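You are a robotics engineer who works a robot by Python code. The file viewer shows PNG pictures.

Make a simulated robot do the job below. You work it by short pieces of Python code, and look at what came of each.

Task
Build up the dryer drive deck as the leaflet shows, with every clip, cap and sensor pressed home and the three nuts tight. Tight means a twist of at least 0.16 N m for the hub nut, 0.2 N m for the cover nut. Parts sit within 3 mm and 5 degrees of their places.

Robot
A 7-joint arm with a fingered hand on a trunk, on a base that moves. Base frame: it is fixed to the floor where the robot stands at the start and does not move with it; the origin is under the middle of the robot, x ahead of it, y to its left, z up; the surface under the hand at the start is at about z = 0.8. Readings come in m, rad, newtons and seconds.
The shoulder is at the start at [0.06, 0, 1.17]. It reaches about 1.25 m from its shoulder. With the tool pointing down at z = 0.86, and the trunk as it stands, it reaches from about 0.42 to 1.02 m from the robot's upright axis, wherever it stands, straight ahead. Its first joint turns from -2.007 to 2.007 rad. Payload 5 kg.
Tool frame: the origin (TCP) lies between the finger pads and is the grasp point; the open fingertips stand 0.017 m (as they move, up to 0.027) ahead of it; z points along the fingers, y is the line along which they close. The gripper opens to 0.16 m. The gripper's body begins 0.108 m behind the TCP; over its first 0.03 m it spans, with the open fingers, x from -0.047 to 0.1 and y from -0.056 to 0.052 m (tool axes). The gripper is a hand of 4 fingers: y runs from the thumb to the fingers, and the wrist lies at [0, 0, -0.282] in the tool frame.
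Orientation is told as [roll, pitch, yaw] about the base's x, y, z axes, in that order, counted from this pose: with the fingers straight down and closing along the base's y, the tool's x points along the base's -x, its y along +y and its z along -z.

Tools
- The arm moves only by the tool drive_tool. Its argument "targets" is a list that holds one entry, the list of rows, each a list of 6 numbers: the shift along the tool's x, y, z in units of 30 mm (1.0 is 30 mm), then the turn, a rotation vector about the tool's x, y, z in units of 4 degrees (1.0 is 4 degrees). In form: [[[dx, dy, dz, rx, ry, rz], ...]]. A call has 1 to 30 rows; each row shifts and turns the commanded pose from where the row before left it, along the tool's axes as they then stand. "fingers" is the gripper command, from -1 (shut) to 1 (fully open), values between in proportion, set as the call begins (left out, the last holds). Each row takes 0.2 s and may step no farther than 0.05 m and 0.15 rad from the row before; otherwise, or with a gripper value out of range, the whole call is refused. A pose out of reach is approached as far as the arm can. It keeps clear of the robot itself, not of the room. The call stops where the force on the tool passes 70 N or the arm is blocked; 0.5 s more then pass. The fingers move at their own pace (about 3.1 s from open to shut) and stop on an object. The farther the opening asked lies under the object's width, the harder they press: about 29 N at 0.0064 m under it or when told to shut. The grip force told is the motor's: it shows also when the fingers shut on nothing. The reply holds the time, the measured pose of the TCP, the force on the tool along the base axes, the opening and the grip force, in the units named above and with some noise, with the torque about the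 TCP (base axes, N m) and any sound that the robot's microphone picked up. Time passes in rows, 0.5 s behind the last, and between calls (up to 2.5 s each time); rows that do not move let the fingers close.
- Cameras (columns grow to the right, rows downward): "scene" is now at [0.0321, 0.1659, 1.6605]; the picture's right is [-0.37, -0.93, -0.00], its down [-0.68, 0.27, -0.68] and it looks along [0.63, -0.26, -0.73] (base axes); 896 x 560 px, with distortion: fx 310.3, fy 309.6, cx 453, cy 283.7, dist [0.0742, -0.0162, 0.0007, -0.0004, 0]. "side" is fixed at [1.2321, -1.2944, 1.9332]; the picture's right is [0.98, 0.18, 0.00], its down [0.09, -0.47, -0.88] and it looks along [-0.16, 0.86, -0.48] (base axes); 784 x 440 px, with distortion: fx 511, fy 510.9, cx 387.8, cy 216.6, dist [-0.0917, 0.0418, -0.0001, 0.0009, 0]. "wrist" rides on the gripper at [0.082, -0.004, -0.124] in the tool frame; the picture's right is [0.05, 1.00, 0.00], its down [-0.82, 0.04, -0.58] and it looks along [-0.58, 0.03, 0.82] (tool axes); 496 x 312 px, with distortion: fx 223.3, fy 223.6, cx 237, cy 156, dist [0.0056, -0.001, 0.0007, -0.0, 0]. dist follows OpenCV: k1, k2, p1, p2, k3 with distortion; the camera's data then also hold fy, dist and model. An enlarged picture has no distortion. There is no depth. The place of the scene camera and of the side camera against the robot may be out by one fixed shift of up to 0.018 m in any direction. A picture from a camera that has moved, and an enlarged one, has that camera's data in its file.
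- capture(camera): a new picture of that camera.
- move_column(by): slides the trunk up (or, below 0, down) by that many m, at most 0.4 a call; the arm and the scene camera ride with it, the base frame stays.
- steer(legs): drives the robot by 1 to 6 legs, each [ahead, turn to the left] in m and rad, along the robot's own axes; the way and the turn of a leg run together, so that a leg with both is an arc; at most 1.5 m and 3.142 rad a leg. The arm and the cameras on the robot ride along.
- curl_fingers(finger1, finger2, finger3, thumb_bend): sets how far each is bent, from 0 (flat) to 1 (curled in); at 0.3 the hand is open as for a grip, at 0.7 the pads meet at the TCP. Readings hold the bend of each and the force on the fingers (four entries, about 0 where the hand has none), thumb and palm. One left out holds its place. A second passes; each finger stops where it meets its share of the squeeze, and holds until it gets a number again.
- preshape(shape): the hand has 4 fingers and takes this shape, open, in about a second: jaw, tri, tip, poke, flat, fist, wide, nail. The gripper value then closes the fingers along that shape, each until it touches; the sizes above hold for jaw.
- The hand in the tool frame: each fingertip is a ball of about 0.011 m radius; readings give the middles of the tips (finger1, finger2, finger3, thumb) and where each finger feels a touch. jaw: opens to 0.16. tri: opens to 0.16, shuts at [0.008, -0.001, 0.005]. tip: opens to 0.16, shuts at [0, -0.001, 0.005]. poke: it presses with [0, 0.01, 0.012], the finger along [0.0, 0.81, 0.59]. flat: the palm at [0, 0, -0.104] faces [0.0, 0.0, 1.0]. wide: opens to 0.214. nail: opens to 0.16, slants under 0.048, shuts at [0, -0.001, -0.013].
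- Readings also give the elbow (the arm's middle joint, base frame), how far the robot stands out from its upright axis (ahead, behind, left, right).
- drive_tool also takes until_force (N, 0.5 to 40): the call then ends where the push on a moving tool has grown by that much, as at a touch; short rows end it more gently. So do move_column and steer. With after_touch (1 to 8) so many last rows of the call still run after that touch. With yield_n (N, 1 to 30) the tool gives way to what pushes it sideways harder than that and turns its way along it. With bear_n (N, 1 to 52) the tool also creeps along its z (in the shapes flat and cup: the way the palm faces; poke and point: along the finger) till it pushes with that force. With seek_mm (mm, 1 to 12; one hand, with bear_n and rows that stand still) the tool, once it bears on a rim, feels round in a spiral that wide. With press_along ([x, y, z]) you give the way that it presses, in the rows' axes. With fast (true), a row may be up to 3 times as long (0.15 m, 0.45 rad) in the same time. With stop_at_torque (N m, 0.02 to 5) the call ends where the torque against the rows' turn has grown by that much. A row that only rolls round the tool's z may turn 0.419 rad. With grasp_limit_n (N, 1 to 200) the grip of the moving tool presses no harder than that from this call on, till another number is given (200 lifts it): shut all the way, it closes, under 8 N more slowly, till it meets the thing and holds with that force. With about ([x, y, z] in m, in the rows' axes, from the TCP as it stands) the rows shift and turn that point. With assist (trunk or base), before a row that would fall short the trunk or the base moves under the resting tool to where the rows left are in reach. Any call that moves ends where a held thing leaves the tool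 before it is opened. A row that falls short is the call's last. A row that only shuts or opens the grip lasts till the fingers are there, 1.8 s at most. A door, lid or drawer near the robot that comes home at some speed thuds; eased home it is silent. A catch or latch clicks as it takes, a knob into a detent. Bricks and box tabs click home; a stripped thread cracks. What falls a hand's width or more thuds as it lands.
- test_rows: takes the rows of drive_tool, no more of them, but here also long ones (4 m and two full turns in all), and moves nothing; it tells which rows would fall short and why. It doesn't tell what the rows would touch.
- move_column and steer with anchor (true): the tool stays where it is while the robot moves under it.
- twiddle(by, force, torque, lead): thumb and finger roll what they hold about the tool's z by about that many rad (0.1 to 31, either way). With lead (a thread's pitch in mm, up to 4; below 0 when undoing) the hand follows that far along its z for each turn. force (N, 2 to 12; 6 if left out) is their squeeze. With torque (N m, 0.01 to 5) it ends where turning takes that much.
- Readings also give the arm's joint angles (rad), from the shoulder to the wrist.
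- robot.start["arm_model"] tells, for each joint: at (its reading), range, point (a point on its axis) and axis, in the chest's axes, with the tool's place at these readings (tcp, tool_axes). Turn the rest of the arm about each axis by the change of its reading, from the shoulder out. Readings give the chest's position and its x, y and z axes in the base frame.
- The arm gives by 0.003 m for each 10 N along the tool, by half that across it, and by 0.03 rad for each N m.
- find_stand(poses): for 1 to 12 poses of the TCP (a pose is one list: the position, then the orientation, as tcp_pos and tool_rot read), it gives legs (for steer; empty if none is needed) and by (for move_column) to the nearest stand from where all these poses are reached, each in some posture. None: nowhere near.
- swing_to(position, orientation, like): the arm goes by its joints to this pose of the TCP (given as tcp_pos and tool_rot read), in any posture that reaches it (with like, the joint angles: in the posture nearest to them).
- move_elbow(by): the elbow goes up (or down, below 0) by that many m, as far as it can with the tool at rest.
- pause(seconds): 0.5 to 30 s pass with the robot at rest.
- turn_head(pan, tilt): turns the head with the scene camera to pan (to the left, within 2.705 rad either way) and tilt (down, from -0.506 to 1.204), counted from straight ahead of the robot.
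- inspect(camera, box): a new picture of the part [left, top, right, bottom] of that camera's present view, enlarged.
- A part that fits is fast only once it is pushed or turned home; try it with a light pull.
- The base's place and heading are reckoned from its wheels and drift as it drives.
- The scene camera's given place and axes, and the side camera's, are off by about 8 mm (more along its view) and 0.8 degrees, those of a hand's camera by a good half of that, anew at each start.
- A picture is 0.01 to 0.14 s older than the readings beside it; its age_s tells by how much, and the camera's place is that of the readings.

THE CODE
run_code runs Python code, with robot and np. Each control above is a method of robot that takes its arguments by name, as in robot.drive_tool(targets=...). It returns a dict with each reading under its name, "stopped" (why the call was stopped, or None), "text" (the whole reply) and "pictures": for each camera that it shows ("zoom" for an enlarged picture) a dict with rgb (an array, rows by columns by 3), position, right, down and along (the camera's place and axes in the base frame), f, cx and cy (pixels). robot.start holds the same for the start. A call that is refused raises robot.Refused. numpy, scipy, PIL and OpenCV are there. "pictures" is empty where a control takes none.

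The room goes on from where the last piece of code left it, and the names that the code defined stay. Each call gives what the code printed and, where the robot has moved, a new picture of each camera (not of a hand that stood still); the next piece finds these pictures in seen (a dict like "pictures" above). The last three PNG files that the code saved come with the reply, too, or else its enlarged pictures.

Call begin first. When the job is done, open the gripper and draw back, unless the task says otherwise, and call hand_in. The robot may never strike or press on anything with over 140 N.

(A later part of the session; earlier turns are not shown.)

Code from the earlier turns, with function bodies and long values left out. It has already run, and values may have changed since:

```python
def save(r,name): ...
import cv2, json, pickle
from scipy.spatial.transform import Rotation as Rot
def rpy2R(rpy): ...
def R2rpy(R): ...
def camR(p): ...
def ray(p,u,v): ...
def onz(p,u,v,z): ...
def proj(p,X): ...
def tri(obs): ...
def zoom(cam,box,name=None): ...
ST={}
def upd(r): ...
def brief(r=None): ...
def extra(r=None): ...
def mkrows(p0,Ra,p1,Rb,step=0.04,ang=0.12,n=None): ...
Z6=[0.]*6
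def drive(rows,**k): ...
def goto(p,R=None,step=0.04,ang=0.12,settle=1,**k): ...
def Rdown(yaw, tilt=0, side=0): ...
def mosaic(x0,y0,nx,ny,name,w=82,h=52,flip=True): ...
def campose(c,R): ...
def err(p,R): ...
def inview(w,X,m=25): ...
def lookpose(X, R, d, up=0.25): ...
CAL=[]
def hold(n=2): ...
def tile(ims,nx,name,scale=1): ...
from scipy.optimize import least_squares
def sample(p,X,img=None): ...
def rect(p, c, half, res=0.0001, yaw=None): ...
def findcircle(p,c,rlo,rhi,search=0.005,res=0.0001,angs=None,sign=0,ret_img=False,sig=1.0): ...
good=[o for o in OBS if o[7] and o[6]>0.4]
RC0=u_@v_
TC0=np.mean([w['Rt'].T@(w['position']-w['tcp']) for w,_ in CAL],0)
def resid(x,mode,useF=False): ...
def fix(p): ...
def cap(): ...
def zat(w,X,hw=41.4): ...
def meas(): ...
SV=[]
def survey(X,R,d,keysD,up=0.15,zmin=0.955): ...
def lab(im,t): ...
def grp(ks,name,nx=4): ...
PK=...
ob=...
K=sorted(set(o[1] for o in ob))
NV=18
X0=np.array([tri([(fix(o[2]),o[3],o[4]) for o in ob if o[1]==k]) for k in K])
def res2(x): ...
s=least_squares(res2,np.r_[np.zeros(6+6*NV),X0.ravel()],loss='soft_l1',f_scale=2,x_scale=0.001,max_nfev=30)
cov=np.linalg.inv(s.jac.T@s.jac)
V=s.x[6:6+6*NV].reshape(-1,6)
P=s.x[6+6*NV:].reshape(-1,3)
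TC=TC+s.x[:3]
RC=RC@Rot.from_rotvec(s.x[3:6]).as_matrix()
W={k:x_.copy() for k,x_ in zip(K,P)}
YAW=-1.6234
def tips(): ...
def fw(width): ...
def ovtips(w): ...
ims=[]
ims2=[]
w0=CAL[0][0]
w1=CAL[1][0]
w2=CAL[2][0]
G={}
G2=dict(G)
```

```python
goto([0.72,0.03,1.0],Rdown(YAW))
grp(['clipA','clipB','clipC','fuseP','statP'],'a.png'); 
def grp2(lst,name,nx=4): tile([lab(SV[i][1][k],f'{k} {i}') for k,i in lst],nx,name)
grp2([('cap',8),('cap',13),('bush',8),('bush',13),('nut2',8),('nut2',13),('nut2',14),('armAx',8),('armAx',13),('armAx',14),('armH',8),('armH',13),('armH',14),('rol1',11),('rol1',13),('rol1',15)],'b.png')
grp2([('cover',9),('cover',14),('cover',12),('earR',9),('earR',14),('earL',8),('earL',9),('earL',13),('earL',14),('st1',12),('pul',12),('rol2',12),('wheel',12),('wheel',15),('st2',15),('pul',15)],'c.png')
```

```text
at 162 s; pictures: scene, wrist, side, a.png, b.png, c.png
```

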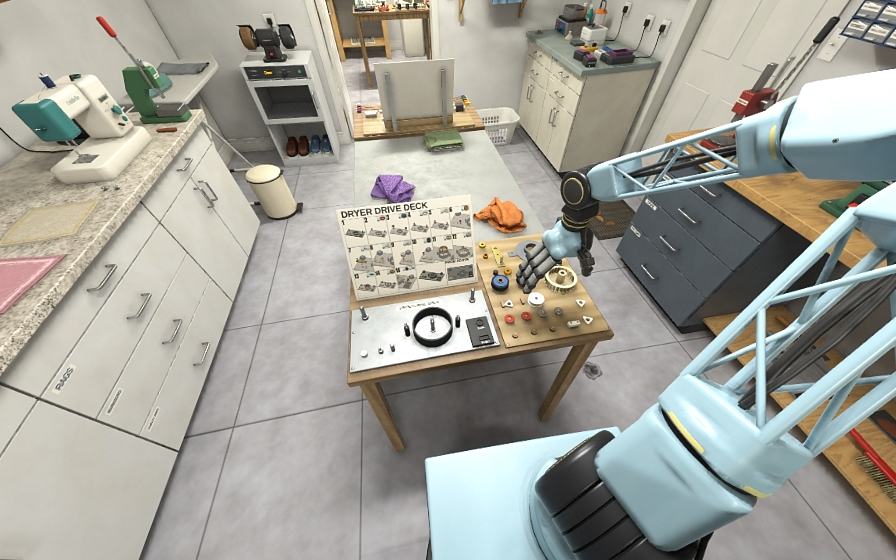

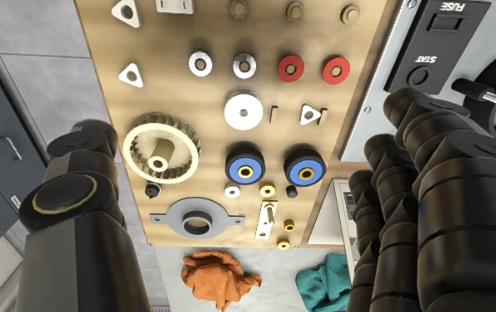

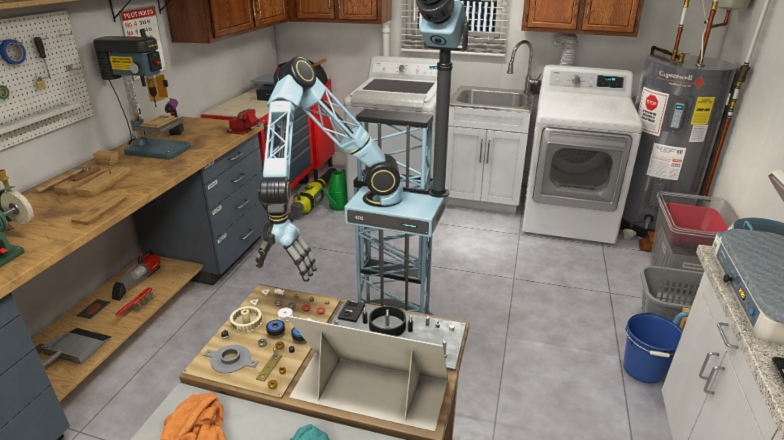

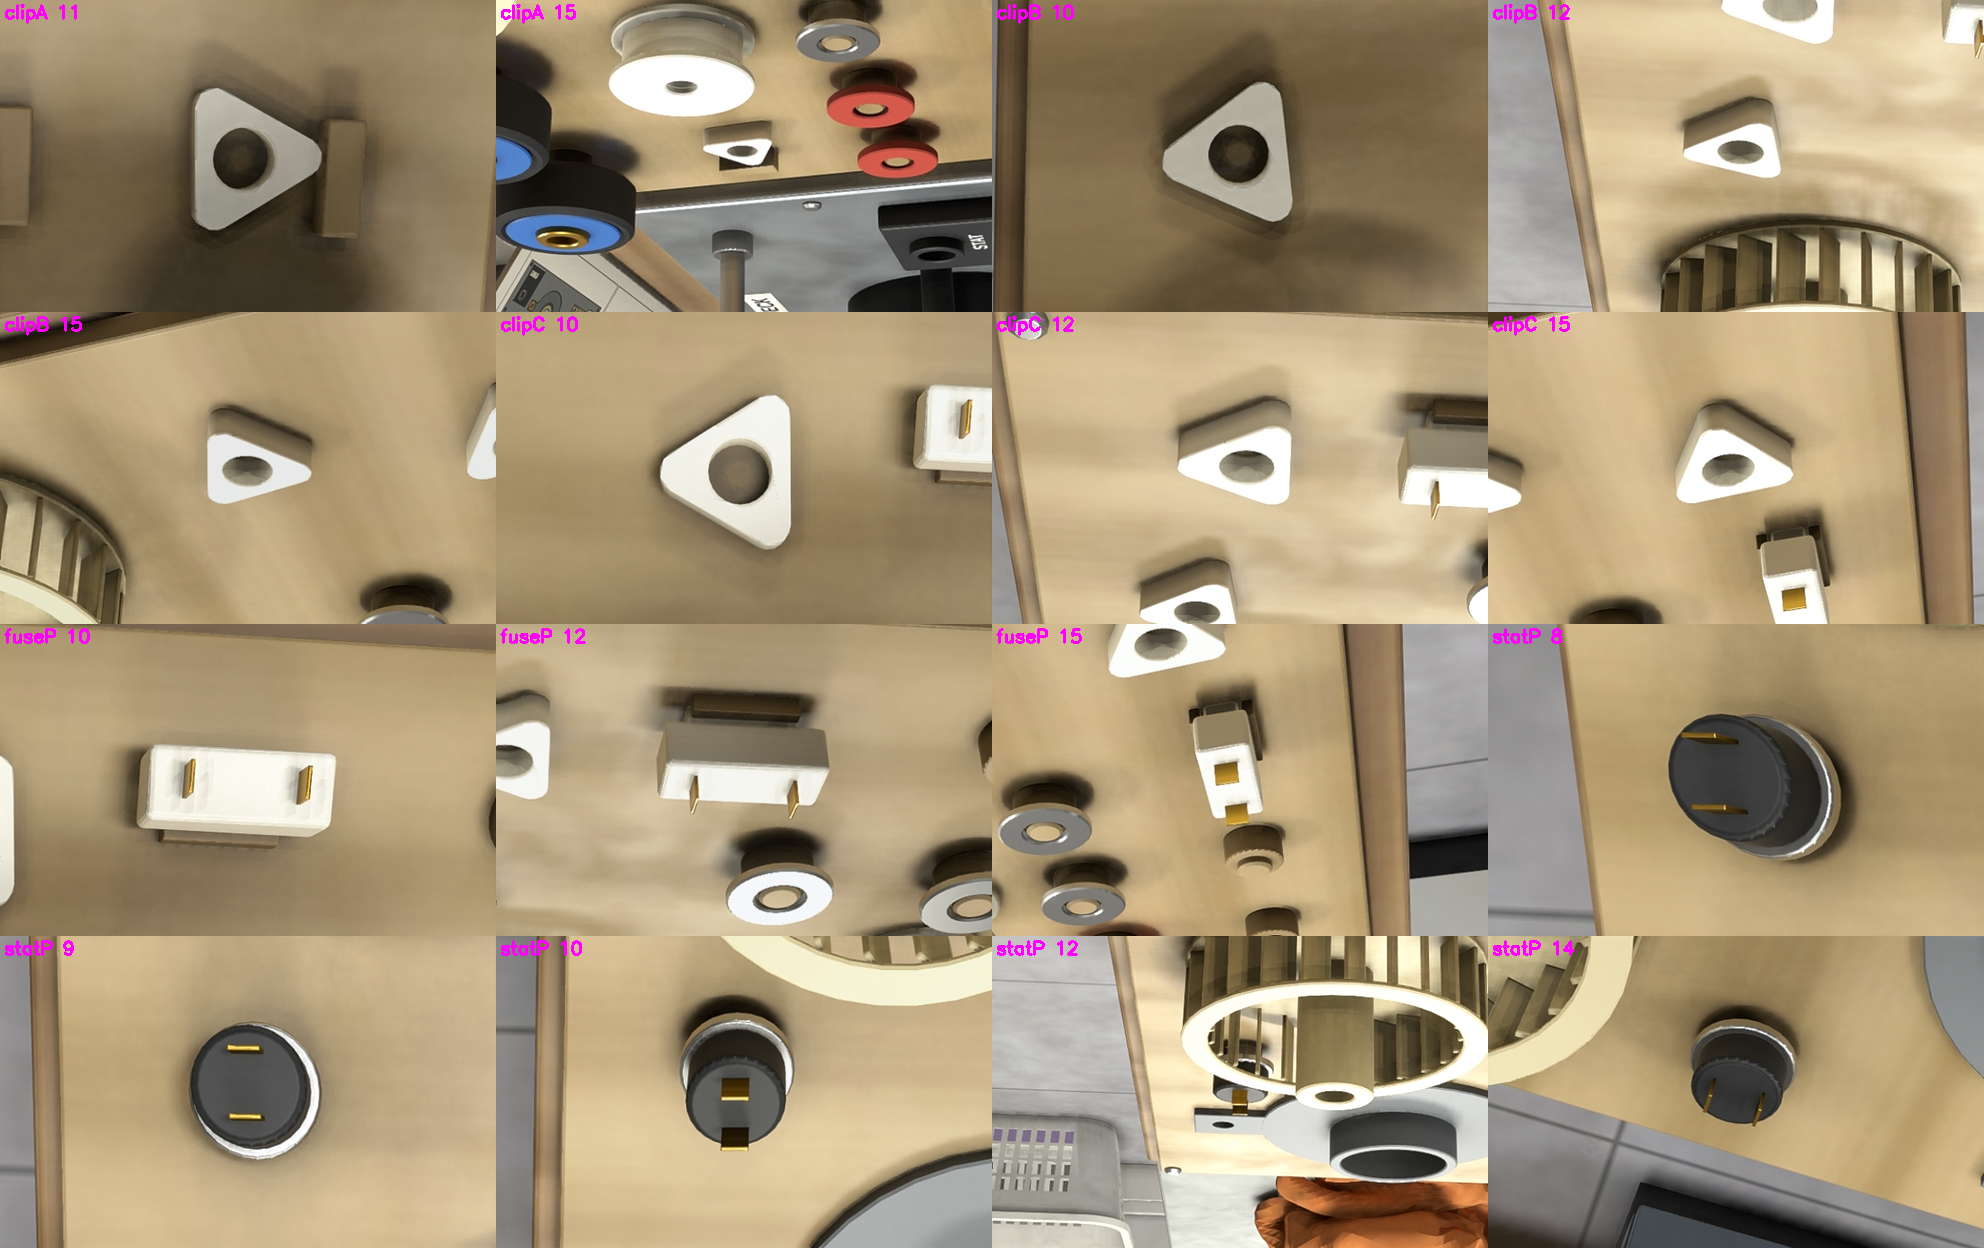

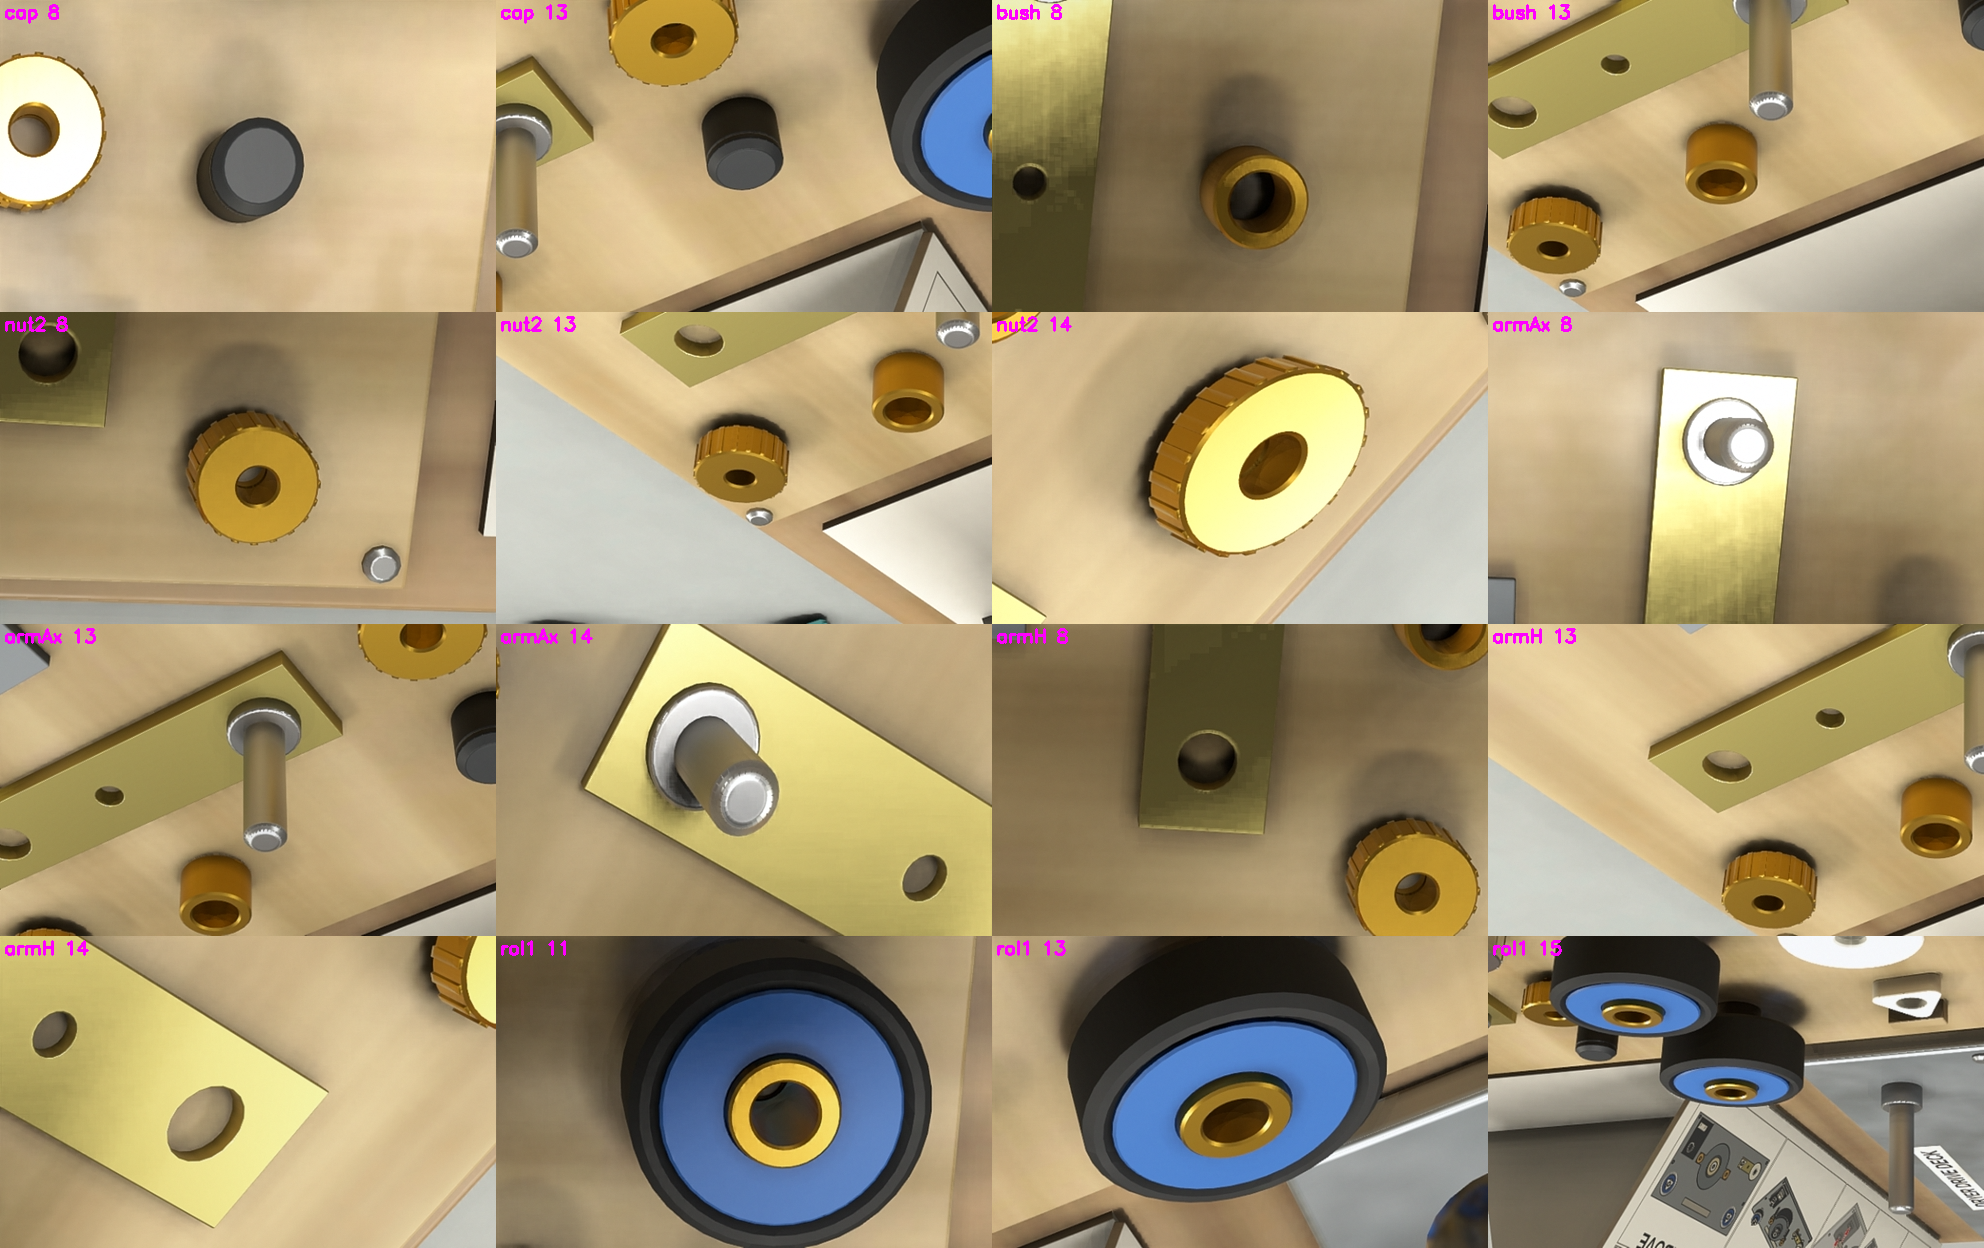

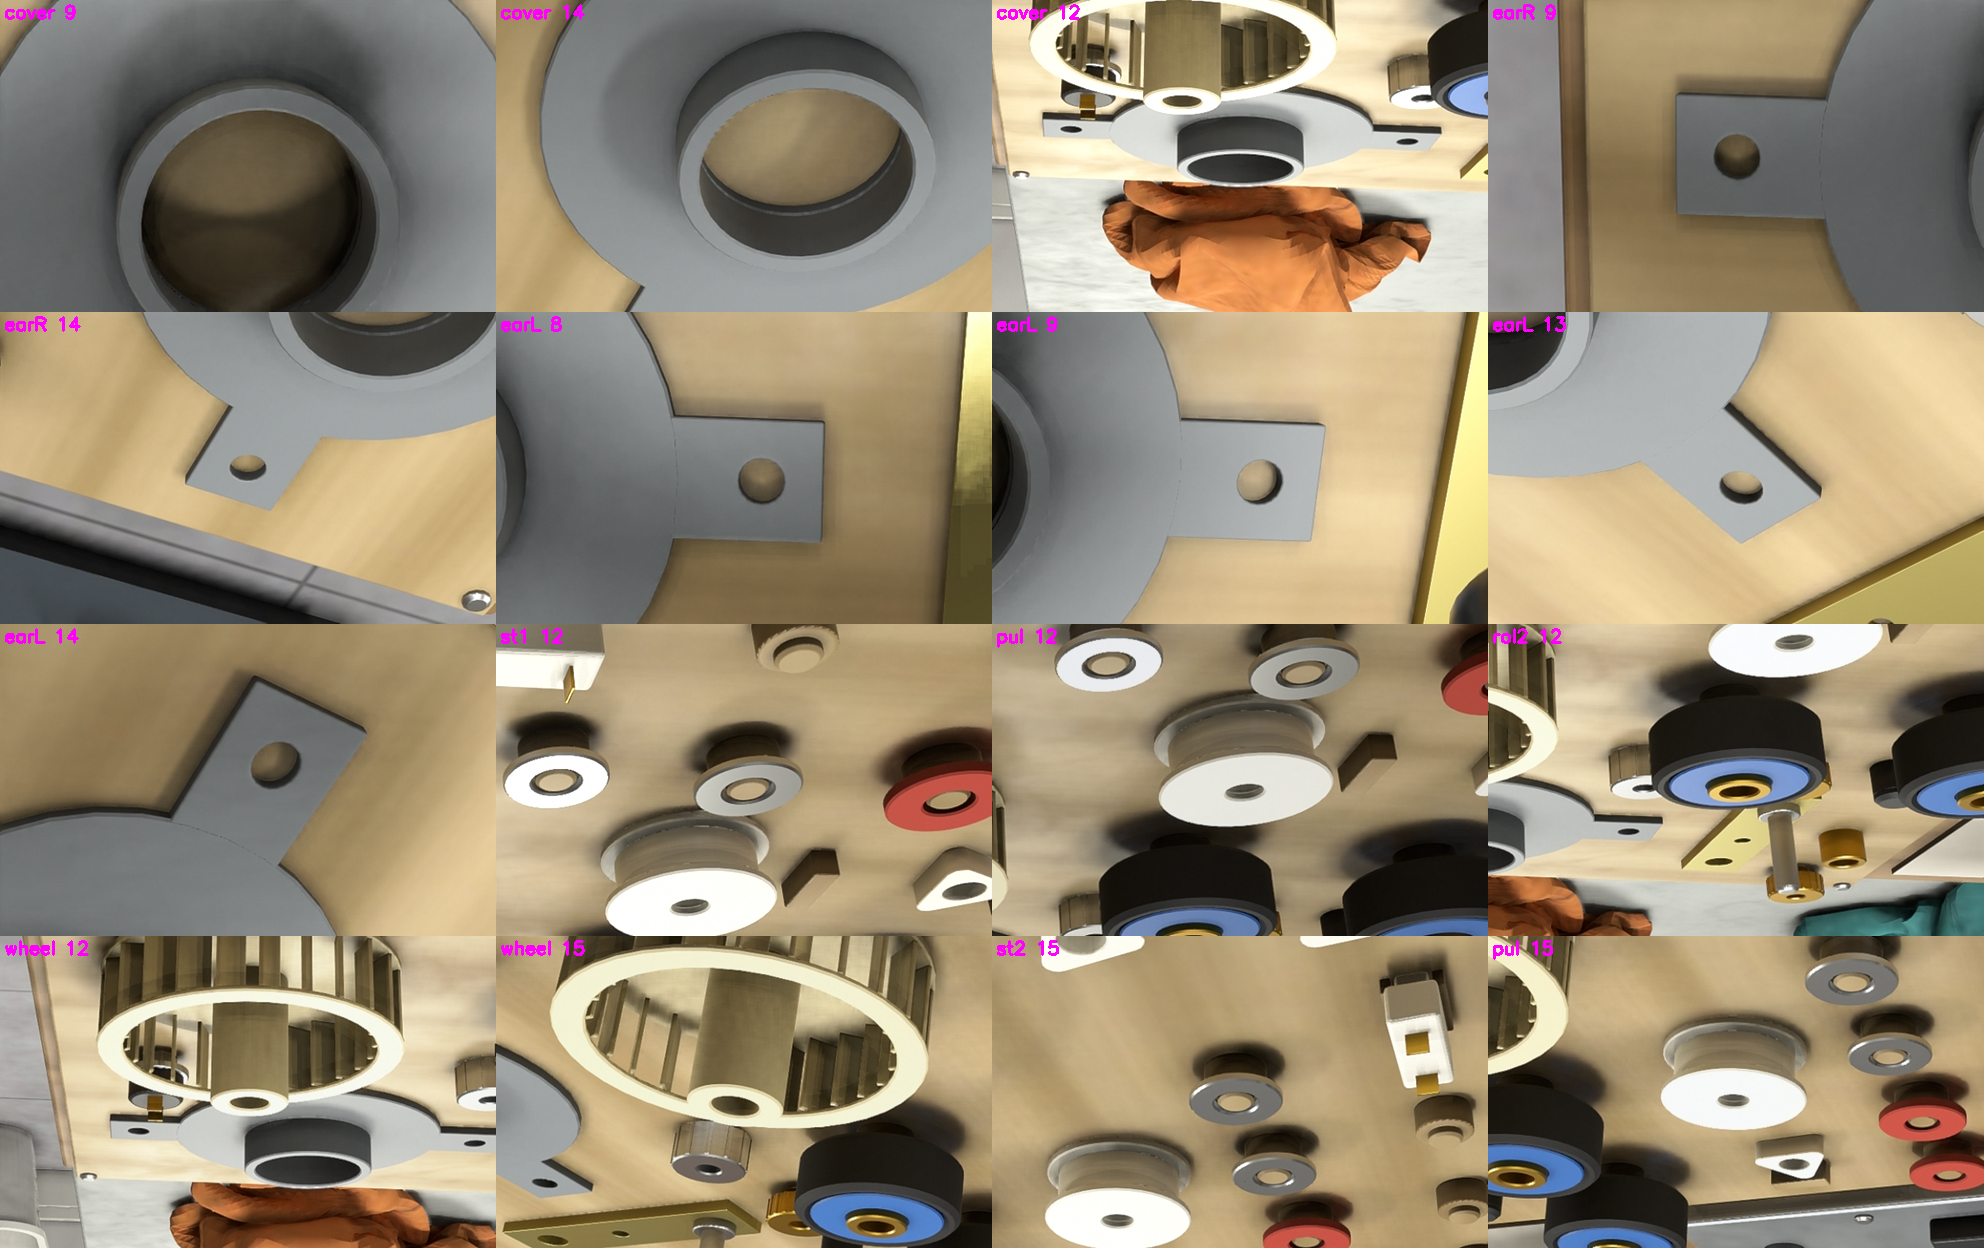

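```python
PK2={'clipA':{11:(243,158),15:(249,151)},'clipB':{10:(246,154),12:(253,152),15:(247,158)},'clipC':{10:(244,159),12:(254,154),15:(240,157)},
'fuseP':{10:(240,165),12:(246,159),15:(240,158)},'statP':{8:(237,151),9:(245,147),10:(239,167),14:(249,158)},
'cap':{8:(259,164),13:(249,167)},'bush':{8:(270,201),13:(233,182)},'nut2':{8:(257,173),13:(244,165),14:(281,153)},
'armAx':{8:(260,132),13:(265,217),14:(250,176)},'armH':{8:(216,136),13:(238,141),14:(205,187)},'rol1':{11:(290,177),13:(241,184),15:(243,155)},
'cover':{9:(259,226),14:(311,172)},'earR':{9:(249,156),14:(247,155)},'earL':{8:(265,168),9:(267,169),13:(253,175),14:(275,140)}}
for k,d in PK2.items():
    o=[(SV[i][1][k],*uv) for i,uv in d.items()]; W[k]=tri(o)
    print(k,W[k],[np.round(proj(p,W[k])[0]-[u,v]).tolist() for p,u,v in o])
W['armS']=tri([(SV[8][1]['bush'],37,181),(SV[13][1]['armH'],342,93),(SV[14][1]['armH'],54,98)]); print(W['armS'])
# board: base corner of the wooden block and leaflet foot, screw
print('screw',tri([(SV[8][1]['nut2'],383,255),(SV[13][1]['nut2'],263,207)]))
def rad(p,c,uv): return np.linalg.norm(onz(p,*uv,c[2])-c)*1e3
def dia(p,z,a,b): return round(np.linalg.norm(onz(p,*a,z)-onz(p,*b,z))*1e3,1)
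def hgt(p,uv_top,uv_bot,ztop):
    T=onz(p,*uv_top,ztop); o,d=ray(p,*uv_bot); t=((T-o)[:2]@d[:2])/(d[:2]@d[:2]); return (o+t*d)[2]
print('clip dia',dia(SV[10][1]['clipC'],W['clipC'][2],(165,159),(295,160)),'hole',dia(SV[10][1]['clipC'],W['clipC'][2],(212,159),(276,159)),'side',dia(SV[10][1]['clipC'],W['clipC'][2],(280,83),(275,237)))
print('clip bottom',hgt(SV[12][1]['clipC'],(280,114),(280,88),W['clipC'][2]))
print('cap',dia(SV[8][1]['cap'],W['cap'][2]-.002,(212,164),(304,164)),'bottom',hgt(SV[13][1]['cap'],(249,148),(247,97),W['cap'][2]))
print('bush',dia(SV[8][1]['bush'],W['bush'][2],(223,201),(316,201)),dia(SV[8][1]['bush'],W['bush'][2],(238,201),(302,201)),'bottom',hgt(SV[13][1]['bush'],(233,160),(233,122),W['bush'][2]))
print('nut',dia(SV[8][1]['nut2'],W['nut2'][2],(196,173),(320,173)),'bottom',hgt(SV[13][1]['nut2'],(245,140),(247,112),W['nut2'][2]))
print('nutH',dia(CAL[0][1]['nutH'],W['nutH'][2],(172,197),(314,197)))
print('roller',dia(SV[11][1]['rol1'],W['rol1'][2]-.003,(140,173),(436,173)))
print('red',dia(CAL[0][1]['red2'],.8405,(155,165),(347,165)),'steel',dia(CAL[0][1]['st1'],.8405,(157,165),(322,165)),'pul',dia(CAL[0][1]['pul'],.848,(94,171),(391,171)))
print('stat',dia(SV[9][1]['statP'],W['statP'][2],(191,147),(302,147)),'fuse',dia(SV[10][1]['fuseP'],W['fuseP'][2],(146,160),(333,170)),dia(SV[10][1]['fuseP'],W['fuseP'][2],(242,124),(238,206)))
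print('arm w',dia(SV[8][1]['armH'],W['armH'][2],(148,202),(272,210)),'holes',dia(SV[8][1]['armH'],W['armH'][2],(186,136),(247,136)),dia(SV[8][1]['bush'],W['armH'][2],(20,181),(55,181)),'axle',dia(SV[8][1]['armAx'],W['armAx'][2],(234,132),(286,132)))
print('cover ring',dia(SV[9][1]['cover'],W['cover'][2],(117,226),(401,226)),'ear hole',dia(SV[9][1]['earR'],W['earR'][2],(226,156),(272,156)))
print('axle d',dia(SV[1][1]['axR'],.891,(270,170),(338,170)),'pin',dia(SV[6][1]['pad'],.857,(51,177),(87,177)),'stud',dia(SV[1][1]['studR'],.892,(304,143),(353,143)))
print('collar top',hgt(SV[0][1]['axR'],(292,244),(310,74),.8924))
```

```text
clipA [ 0.8175 -0.0238  0.8353] [[0.0, -0.0], [-0.0, -0.0]]
clipB [0.5891 0.0294 0.8355] [[5.0, 2.0], [-4.0, 0.0], [2.0, -1.0]]
clipC [0.6021 0.0953 0.8353] [[4.0, 2.0], [-3.0, 2.0], [2.0, -2.0]]
fuseP [0.655  0.1019 0.8451] [[5.0, -1.0], [-3.0, 1.0], [0.0, -1.0]]
statP [ 0.5753 -0.1566  0.8472] [[-1.0, 3.0], [-3.0, 4.0], [6.0, -4.0], [-3.0, 2.0]]
cap [ 0.8127 -0.1663  0.8448] [[1.0, -1.0], [-1.0, -0.0]]
bush [ 0.8209 -0.2576  0.8431] [[0.0, -0.0], [-0.0, -0.0]]
nut2 [ 0.8159 -0.3173  0.8431] [[2.0, 1.0], [0.0, -0.0], [-3.0, 2.0]]
armAx [ 0.7778 -0.2081  0.8708] [[2.0, 0.0], [-1.0, -0.0], [-2.0, 1.0]]
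armH [ 0.7713 -0.2898  0.8336] [[1.0, 2.0], [1.0, -0.0], [-2.0, 1.0]]
rol1 [ 0.8212 -0.1047  0.8637] [[-1.0, -2.0], [-7.0, -0.0], [2.0, 1.0]]
cover [ 0.6428 -0.2452  0.8467] [[0.0, 1.0], [-1.0, -0.0]]
earR [ 0.5646 -0.241   0.8317] [[0.0, 0.0], [-0.0, -0.0]]
earL [ 0.72   -0.2487  0.8325] [[2.0, 0.0], [-1.0, 0.0], [0.0, 0.0], [-1.0, 1.0]]
[ 0.774  -0.2548  0.8339]
screw [ 0.8479 -0.3419  0.8325]
clip dia 26.0 hole 12.8 side 29.6
clip bottom 0.8281228080839356
cap 17.7 bottom 0.8282632953711595
bush 19.3 13.3 bottom 0.8298573000920353
nut 26.9 bottom 0.833141006963257
nutH 27.1
roller 58.5
red 32.3 steel 27.5 pul 49.8
stat 20.8 fuse 36.4 15.1
arm w 27.5 holes 13.3 7.4 axle 9.4
cover ring 58.2 ear hole 9.7
axle d 12.0 pin 6.1 stud 8.1
collar top 0.8403726448915116
at 162 s; pictures: none, as the robot has not moved
```

```python
dp=[];dr=[]
allv=[c[0] for c in CAL]+[s_[0] for s_ in SV[:8]]
for i,w in enumerate(allv):
    tcp=w['tcp']-V[i,:3]; Rt=Rot.from_rotvec(-V[i,3:]).as_matrix()@w['Rt']
    if i<10: raw=w['raw']
    else: raw=None
    if raw is None: continue
    M=np.array(raw[1:]).T
    dp.append(np.r_[raw[0]-tcp-Rt@TC0, V[i,:3]]*1e3); dr.append(np.r_[Rot.from_matrix(M@(Rt@RC0).T).as_rotvec(),V[i,3:]]*1e3)
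dp=np.array(dp);dr=np.array(dr); print(np.round(dp,1)); print(np.round(dr,1))
for A_ in (dp,dr): print((A_[:,:3]*A_[:,3:]).sum()/(A_[:,:3]**2).sum(), A_[:,:3].std(), A_[:,3:].std())
```

```text
[[ 0.2 -1.4  0.9  0.3  0.2  0.6]
 [-0.9  0.   1.1 -0.3 -1.1  0.2]
 [ 0.8  0.3  0.2  0.5  0.1  0.1]
 [-0.4  1.1 -1.5 -0.3  0.6 -0.1]
 [-0.1 -0.7 -0.8  0.2 -0.2 -0.3]
 [ 0.3 -1.3 -0.5  0.2 -0.6 -0.2]
 [-0.7  0.8  0.4 -0.3  0.  -0.1]
 [-1.5  0.2 -0.5 -0.5  0.2 -0.2]
 [ 1.4 -0.  -0.2 -0.2  0.4  0.1]
 [-1.2  0.6 -0.4  0.3  0.2  0. ]]
[[ 1.1  1.2 -1.3  0.7 -0.1 -0.5]
 [-1.9  0.8  0.4 -0.4  0.6  0.3]
 [-1.3 -1.3 -0.5  1.  -0.7  0.6]
 [ 1.  -1.1 -0.1  0.7 -0.   0.9]
 [-0.4 -0.4 -0.1 -0.1 -0.1  0.9]
 [ 1.   0.4  1.1 -0.6 -1.2 -1.3]
 [ 0.9  1.2  2.1 -0.3  1.2  1.7]
 [ 1.9 -2.2  0.8  0.7  0.4 -1.3]
 [ 1.  -1.5 -1.   0.1  0.3 -2. ]
 [-1.6 -2.1 -0.2 -1.8 -0.3  0.5]]
0.1995811876283299 0.8108484587628448 0.35959919895123227
0.19981205527869894 1.2110243672356862 0.8781709856913469
at 162 s; pictures: none, as the robot has not moved
```

```python
def fix(p):
    p=dict(p)
    if 'raw' not in p:
        p['raw']=(p['position'],p['right'],p['down'],p['along'])
        M=np.array(p['raw'][1:]).T
        dr_=Rot.from_matrix(M@(p['Rt']@RC0).T).as_rotvec(); dp_=p['raw'][0]-p['tcp']-p['Rt']@TC0
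        if np.linalg.norm(dp_)<0.004:
            p['tcp']=p['tcp']+0.25*dp_; p['Rt']=Rot.from_rotvec(0.25*dr_).as_matrix()@p['Rt']
        else: print('pose mismatch',dp_)
    p['position']=p['tcp']+p['Rt']@TC; M=p['Rt']@RC
    p['right'],p['down'],p['along']=M.T; return p
def circ(c,r,n=60,R=np.eye(3)):
    t=np.linspace(0,2*np.pi,n); return np.array(c)+r*np.stack([np.cos(t),np.sin(t),0*t],1)@R.T
def draw(p,curves,scale=2,col=(0,255,0),im=None):
    if im is None: im=cv2.resize(p['rgb'],None,fx=scale,fy=scale,interpolation=cv2.INTER_CUBIC)
    for C in curves:
        uv=(proj(p,C)+0.5)*scale-0.5
        if len(uv)==1: cv2.drawMarker(im,tuple(int(round(x)) for x in uv[0]),col,0,10)
        else:
            for q in uv[::2]: cv2.circle(im,tuple(int(round(x*8)) for x in q),8,col,-1,cv2.LINE_AA,3)
    return im
def locate(X,rlo,rhi,search=0.004,sign=0,angs=None,w=None,hw=41.4):
    w=w or cap(); z=zat(w,X,hw); c,r_,s_=findcircle(z,np.array(X),rlo,rhi,search,sign=sign,angs=angs)
    print('loc',c,'d',np.round((c-X)*1e3,1),'r',round(r_*1e3,2),'s',round(s_,2))
    return c,z,draw(z,[circ(c,r_)])
def rel(d,R=None,step=0.03,settle=2,**k):
    # shift by d (base axes) from the commanded pose
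    return goto(ST['p']+np.array(d,float),R,step=step,settle=settle,**k)
def touchdown(dist,f=2.0,step=0.002,**k):
    r=goto(ST['p']-[0,0,dist],None,step=step,settle=0,until_force=f,**k); return r
def fingers(width,n=1,**k):
    r=drive([Z6]*n,fingers=fw(width) if width>=0 else -1.0,**k); return r
def turnto(p,yaw,cur=None,tilt=0,**k):
    # rotate through the yaw angle as given (no shortest-way wrap)
    y0=ST.get('yaw',YAW); n=int(np.ceil(abs(yaw-y0)/1.5)) or 1; p0=ST['p'].copy(); p=np.array(p,float)
    rows=[]; Ra=ST['R']; pa=p0
    for i in range(1,n+1):
        Rb=Rdown(y0+(yaw-y0)*i/n,tilt*i/n); pb=p0+(p-p0)*i/n; rows+=mkrows(pa,Ra,pb,Rb); pa,Ra=pb,Rb
    rows+=[Z6]*3
    while rows:
        r=drive(rows[:30],**k); rows=rows[30:]
        if r['stopped']: print('STOPPED',r['stopped']); break
    ST['yaw']=yaw; return r
ST['yaw']=YAW
upd(robot.preshape(shape='tip')); fingers(0.043)
y1=-0.05
r=turnto([*W['red1'][:2],0.95],y1); print(r['joint angles'])
goto([*W['red1'][:2],0.885],Rdown(y1),settle=3); brief(); tips()
c,z,im=locate(W['red1'],.0062,.0072,sign=1); tile([im],1,'a.png')
```

```text
[1.114, 0.881, 1.323, 2.201, -1.082, 1.019, -2.327]
t 170.5 p [0.8362 0.0359 0.8853] rot [ 0.    -0.002 -0.05 ] F [-0.5  1.2  0. ] T [ 0.02 -0.04  0.  ] w 0.0431 g 0.0 stop None
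tip w 0.0431 bend [0.02, 0.59, 0.01, 0.59] tips [[0.0302, 0.1224, -0.0133], [-0.0003, 0.0317, 0.0064], [-0.0295, 0.1236, -0.0146], [-0.0005, -0.0339, 0.0041]] ff [0.0, 0.1, 0.0, 0.0, 0.0, 0.1]
loc [0.8371 0.0351 0.8411] d [-0.3 -0.2  0. ] r 6.47 s 0.92
at 171 s; pictures: scene, wrist, side, a.png
```

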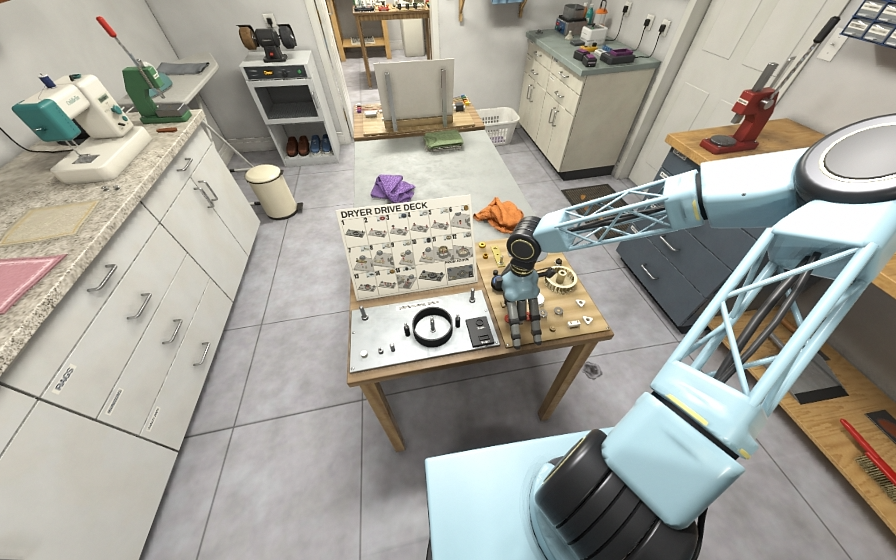

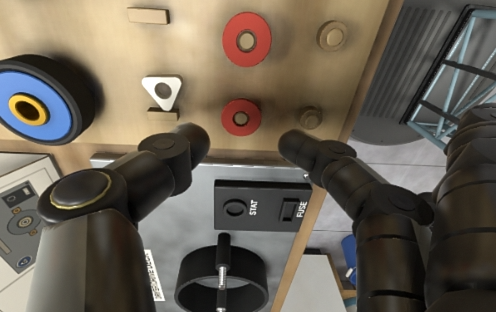

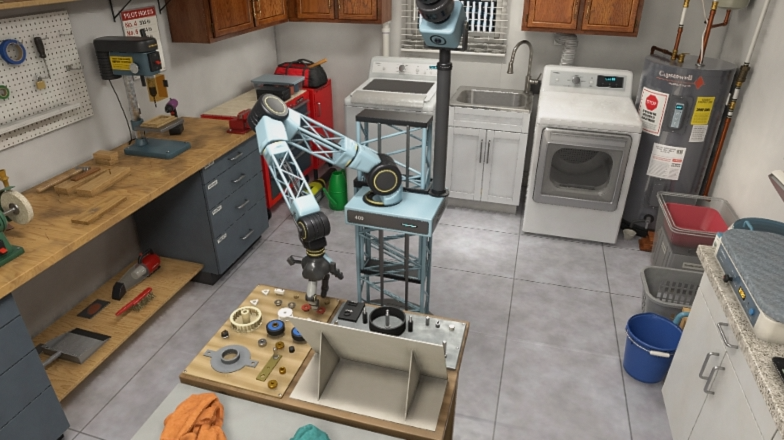

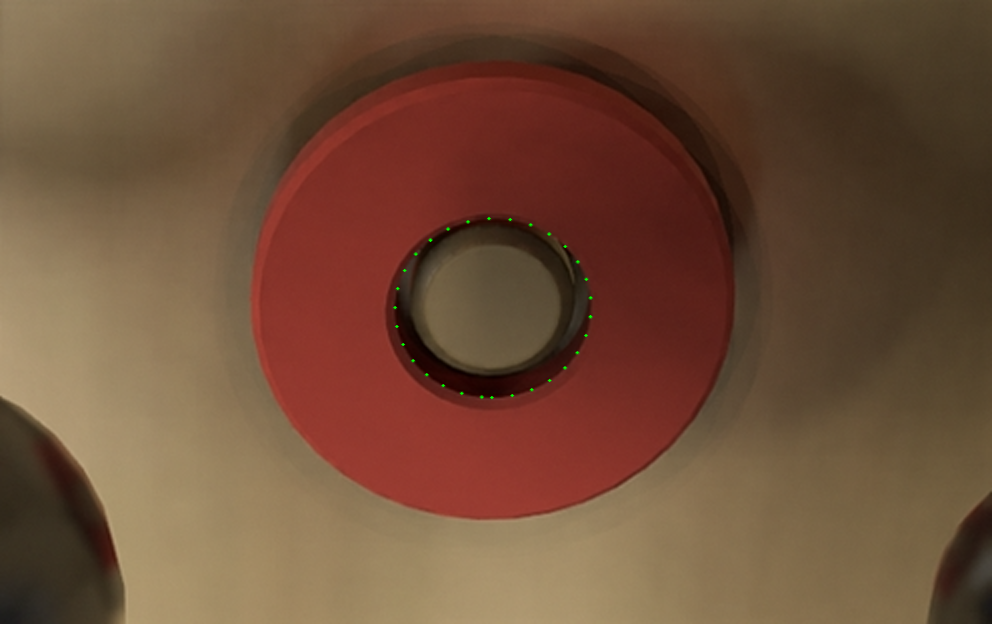

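```python
def pinchpose(c,R,z): 
    p=np.array(c,float)+R[:,1]*0.001; p[2]=z; return p
R=Rdown(y1)
goto(pinchpose(W['red1'],R,0.860),R,step=0.01,settle=2,until_force=4); brief()
r=goto(pinchpose(W['red1'],R,0.842),R,step=0.0015,settle=0,until_force=2.0); brief(); extra(); tips()
print(r['text'])
w=cap(); z=zat(w,W['red1'],70); tile([z],1,'a.png',2)
```

```text
t 172.1 p [0.8383 0.0359 0.8586] rot [ 0.    -0.002 -0.05 ] F [ 0.3  0.7 -0.1] T [-0.02 -0.02  0.01] w 0.0431 g 0.0 stop None
STOPPED stopped in row 12: the force on the tool changed by as much as was asked; the commanded pose now lies on the row's line, as far along as the tool got
t 175.1 p [0.8373 0.0369 0.8462] rot [ 0.    -0.002 -0.05 ] F [ 0.5 -0.6 -0.4] T [ 0.01 -0.03 -0.01] w 0.0437 g 0.1 stop stopped in row 12: the force on the tool changed by as much as was asked; the commanded pose now lies on the row's line, as far along as the tool got
   >> touch: [-, [0.0017, 0.0313, 0.0188], -, -] | joints allow a turn about the tool's z of: [6.283, -0.873] | stopped in row 12: the force on the tool changed by as much as was asked; the commanded pose now lies on the row's line, as far along as the tool got
tip w 0.0437 bend [0.02, 0.59, 0.01, 0.59] tips [[0.0302, 0.1224, -0.0133], [-0.0003, 0.0317, 0.0064], [-0.0295, 0.1236, -0.0146], [-0.0003, -0.0338, 0.0036]] ff [0.0, 0.3, 0.0, 0.0, 0.2, 0.1]
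time_s: 175.1
tcp_pos: [0.8373, 0.0369, 0.8462]
tool_rot: [0.0, -0.002, -0.05]
ft_force: [0.5, -0.6, -0.4]
ft_torque: [0.01, -0.03, -0.01]
width: 0.0437
grasp_force: 0.1
shape: tip
bend: [0.02, 0.59, 0.01, 0.59]
finger forces: [0.0, 0.3, 0.0, 0.0, 0.2, 0.1]
fingertips: [[0.0302, 0.1224, -0.0133], [-0.0003, 0.0317, 0.0064], [-0.0295, 0.1236, -0.0146], [-0.0003, -0.0338, 0.0036]]
touch: [-, [0.0017, 0.0313, 0.0188], -, -]
joint angles: [1.0, 0.988, 1.115, 2.222, -1.29, 0.892, -2.201]
elbow: [0.5755, 0.2974, 1.4059]
joints allow a turn about the tool's z of: [6.283, -0.873]
trunk travel left (down, up): [-0.504, 0.486]
robot x, y, heading: [0.9405, 0.5923, -1.661]
stands out: [0.647, 0.31, 0.35, 0.434]
chest position: [0.9428, 0.5908, 1.1486]
chest axes: [[-0.0888, -0.9961, -0.0001], [0.9961, -0.0888, 0.0001], [-0.0001, 0.0, 1.0]]
head pan, tilt: [-0.15, 0.848]
stopped in row 12: the force on the tool changed by as much as was asked; the commanded pose now lies on the row's line, as far along as the tool got
at 175 s; pictures: scene, wrist, side, a.png
```

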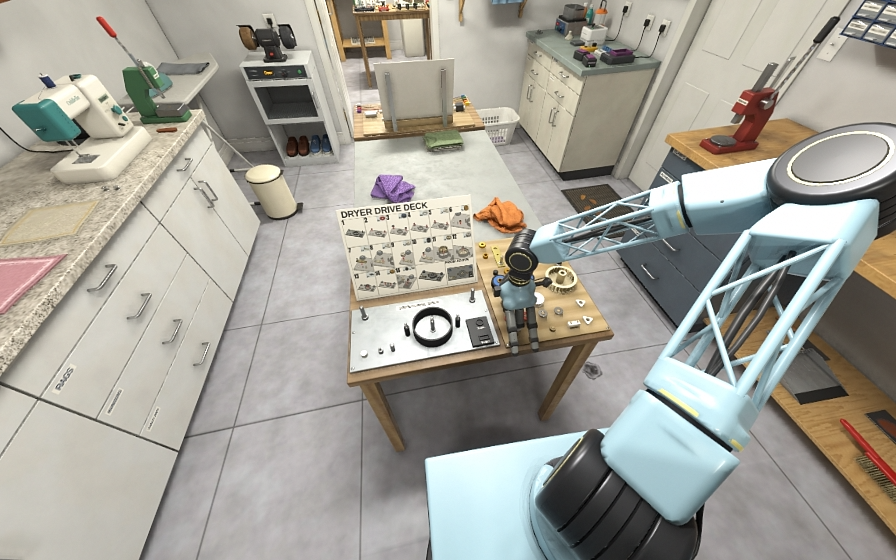

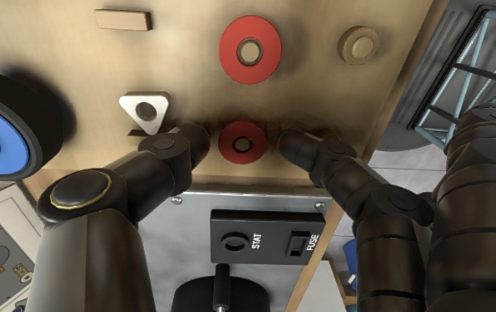

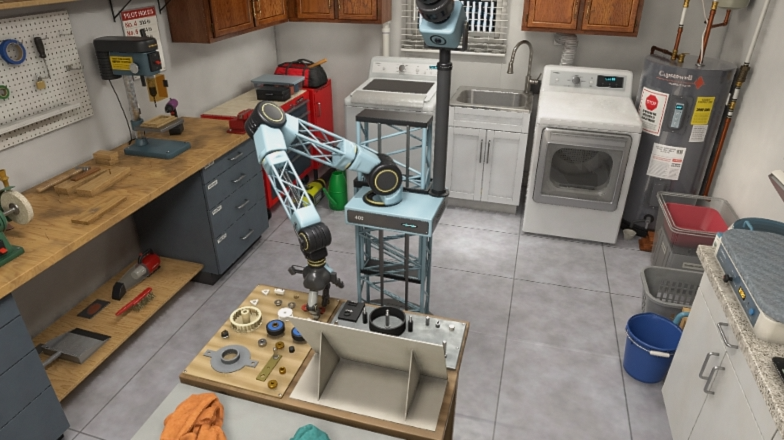

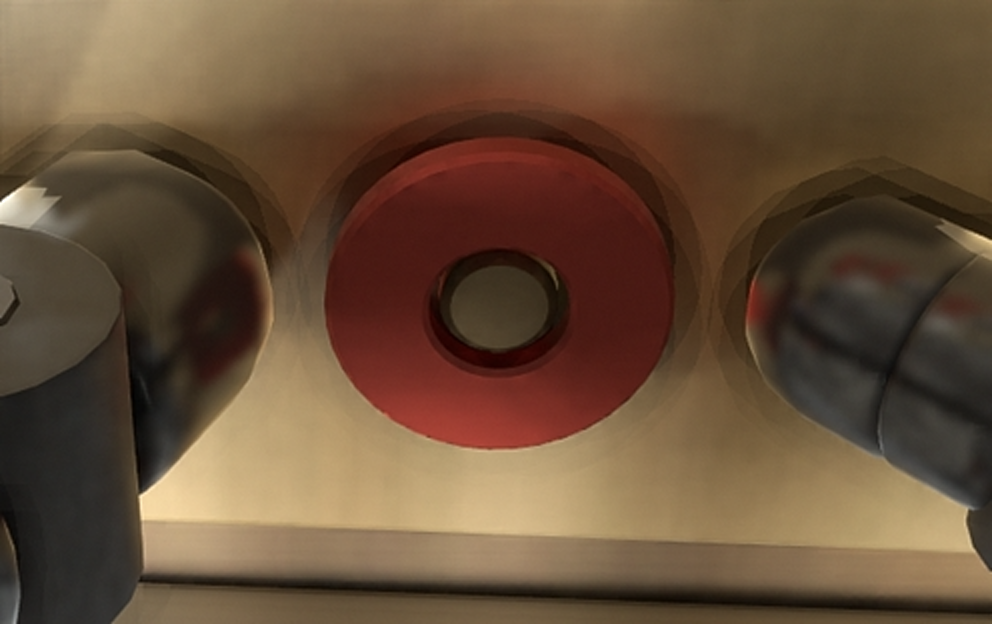

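```python
def close(limit,n=8,**k):
    r=drive([Z6]*n,fingers=-1.0,grasp_limit_n=limit,**k); return r
def touchinfo():
    print([l for l in ST['r']['text'].split('\n') if l.startswith('touch')])
r=close(10); brief(); tips(); touchinfo()
r=rel([0,0,0.03],step=0.005); brief(); tips(); touchinfo()
def T2B(x): return ST['p']+ST['R']@np.array(x,float)
def B2T(X,p=None): 
    return (p['Rt'].T@(np.array(X)-p['tcp'])) if p is not None else ST['R'].T@(np.array(X)-ST['p'])
w=cap(); z=zat(w,T2B([0,0,0.006]),50); tile([z],1,'a.png',2)
```

```text
t 177.0 p [0.8376 0.0361 0.8472] rot [-0.002 -0.002 -0.05 ] F [ 0.2 -0.2  0.1] T [-0.01  0.01 -0.02] w 0.0306 g 10.1 stop None
tip w 0.0306 bend [0.18, 0.64, 0.21, 0.62] tips [[0.0302, 0.1036, 0.0019], [0.0, 0.022, 0.005], [-0.0299, 0.1019, 0.0013], [0.0, -0.0264, 0.0023]] ff [0.0, 8.1, 0.1, 0.0, 7.8, 0.0]
['touch: [-, [-0.0008, 0.0146, 0.0056], -, [0.0009, -0.0171, 0.0063]]']
t 178.9 p [0.8375 0.0352 0.8759] rot [ 0.    -0.002 -0.05 ] F [ 0.2 -0.9  0.5] T [ 0.   -0.01  0.  ] w 0.0306 g 9.1 stop None
tip w 0.0306 bend [0.17, 0.64, 0.23, 0.62] tips [[0.0301, 0.1051, 0.0014], [0.0, 0.022, 0.005], [-0.0303, 0.0996, 0.0027], [0.0, -0.0264, 0.0023]] ff [0.1, 7.8, 0.0, 0.1, 7.8, 0.0]
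['touch: [-, [0.0003, 0.0154, 0.0058], -, [0.0005, -0.0171, 0.0067]]']
at 179 s; pictures: scene, wrist, side, a.png
```

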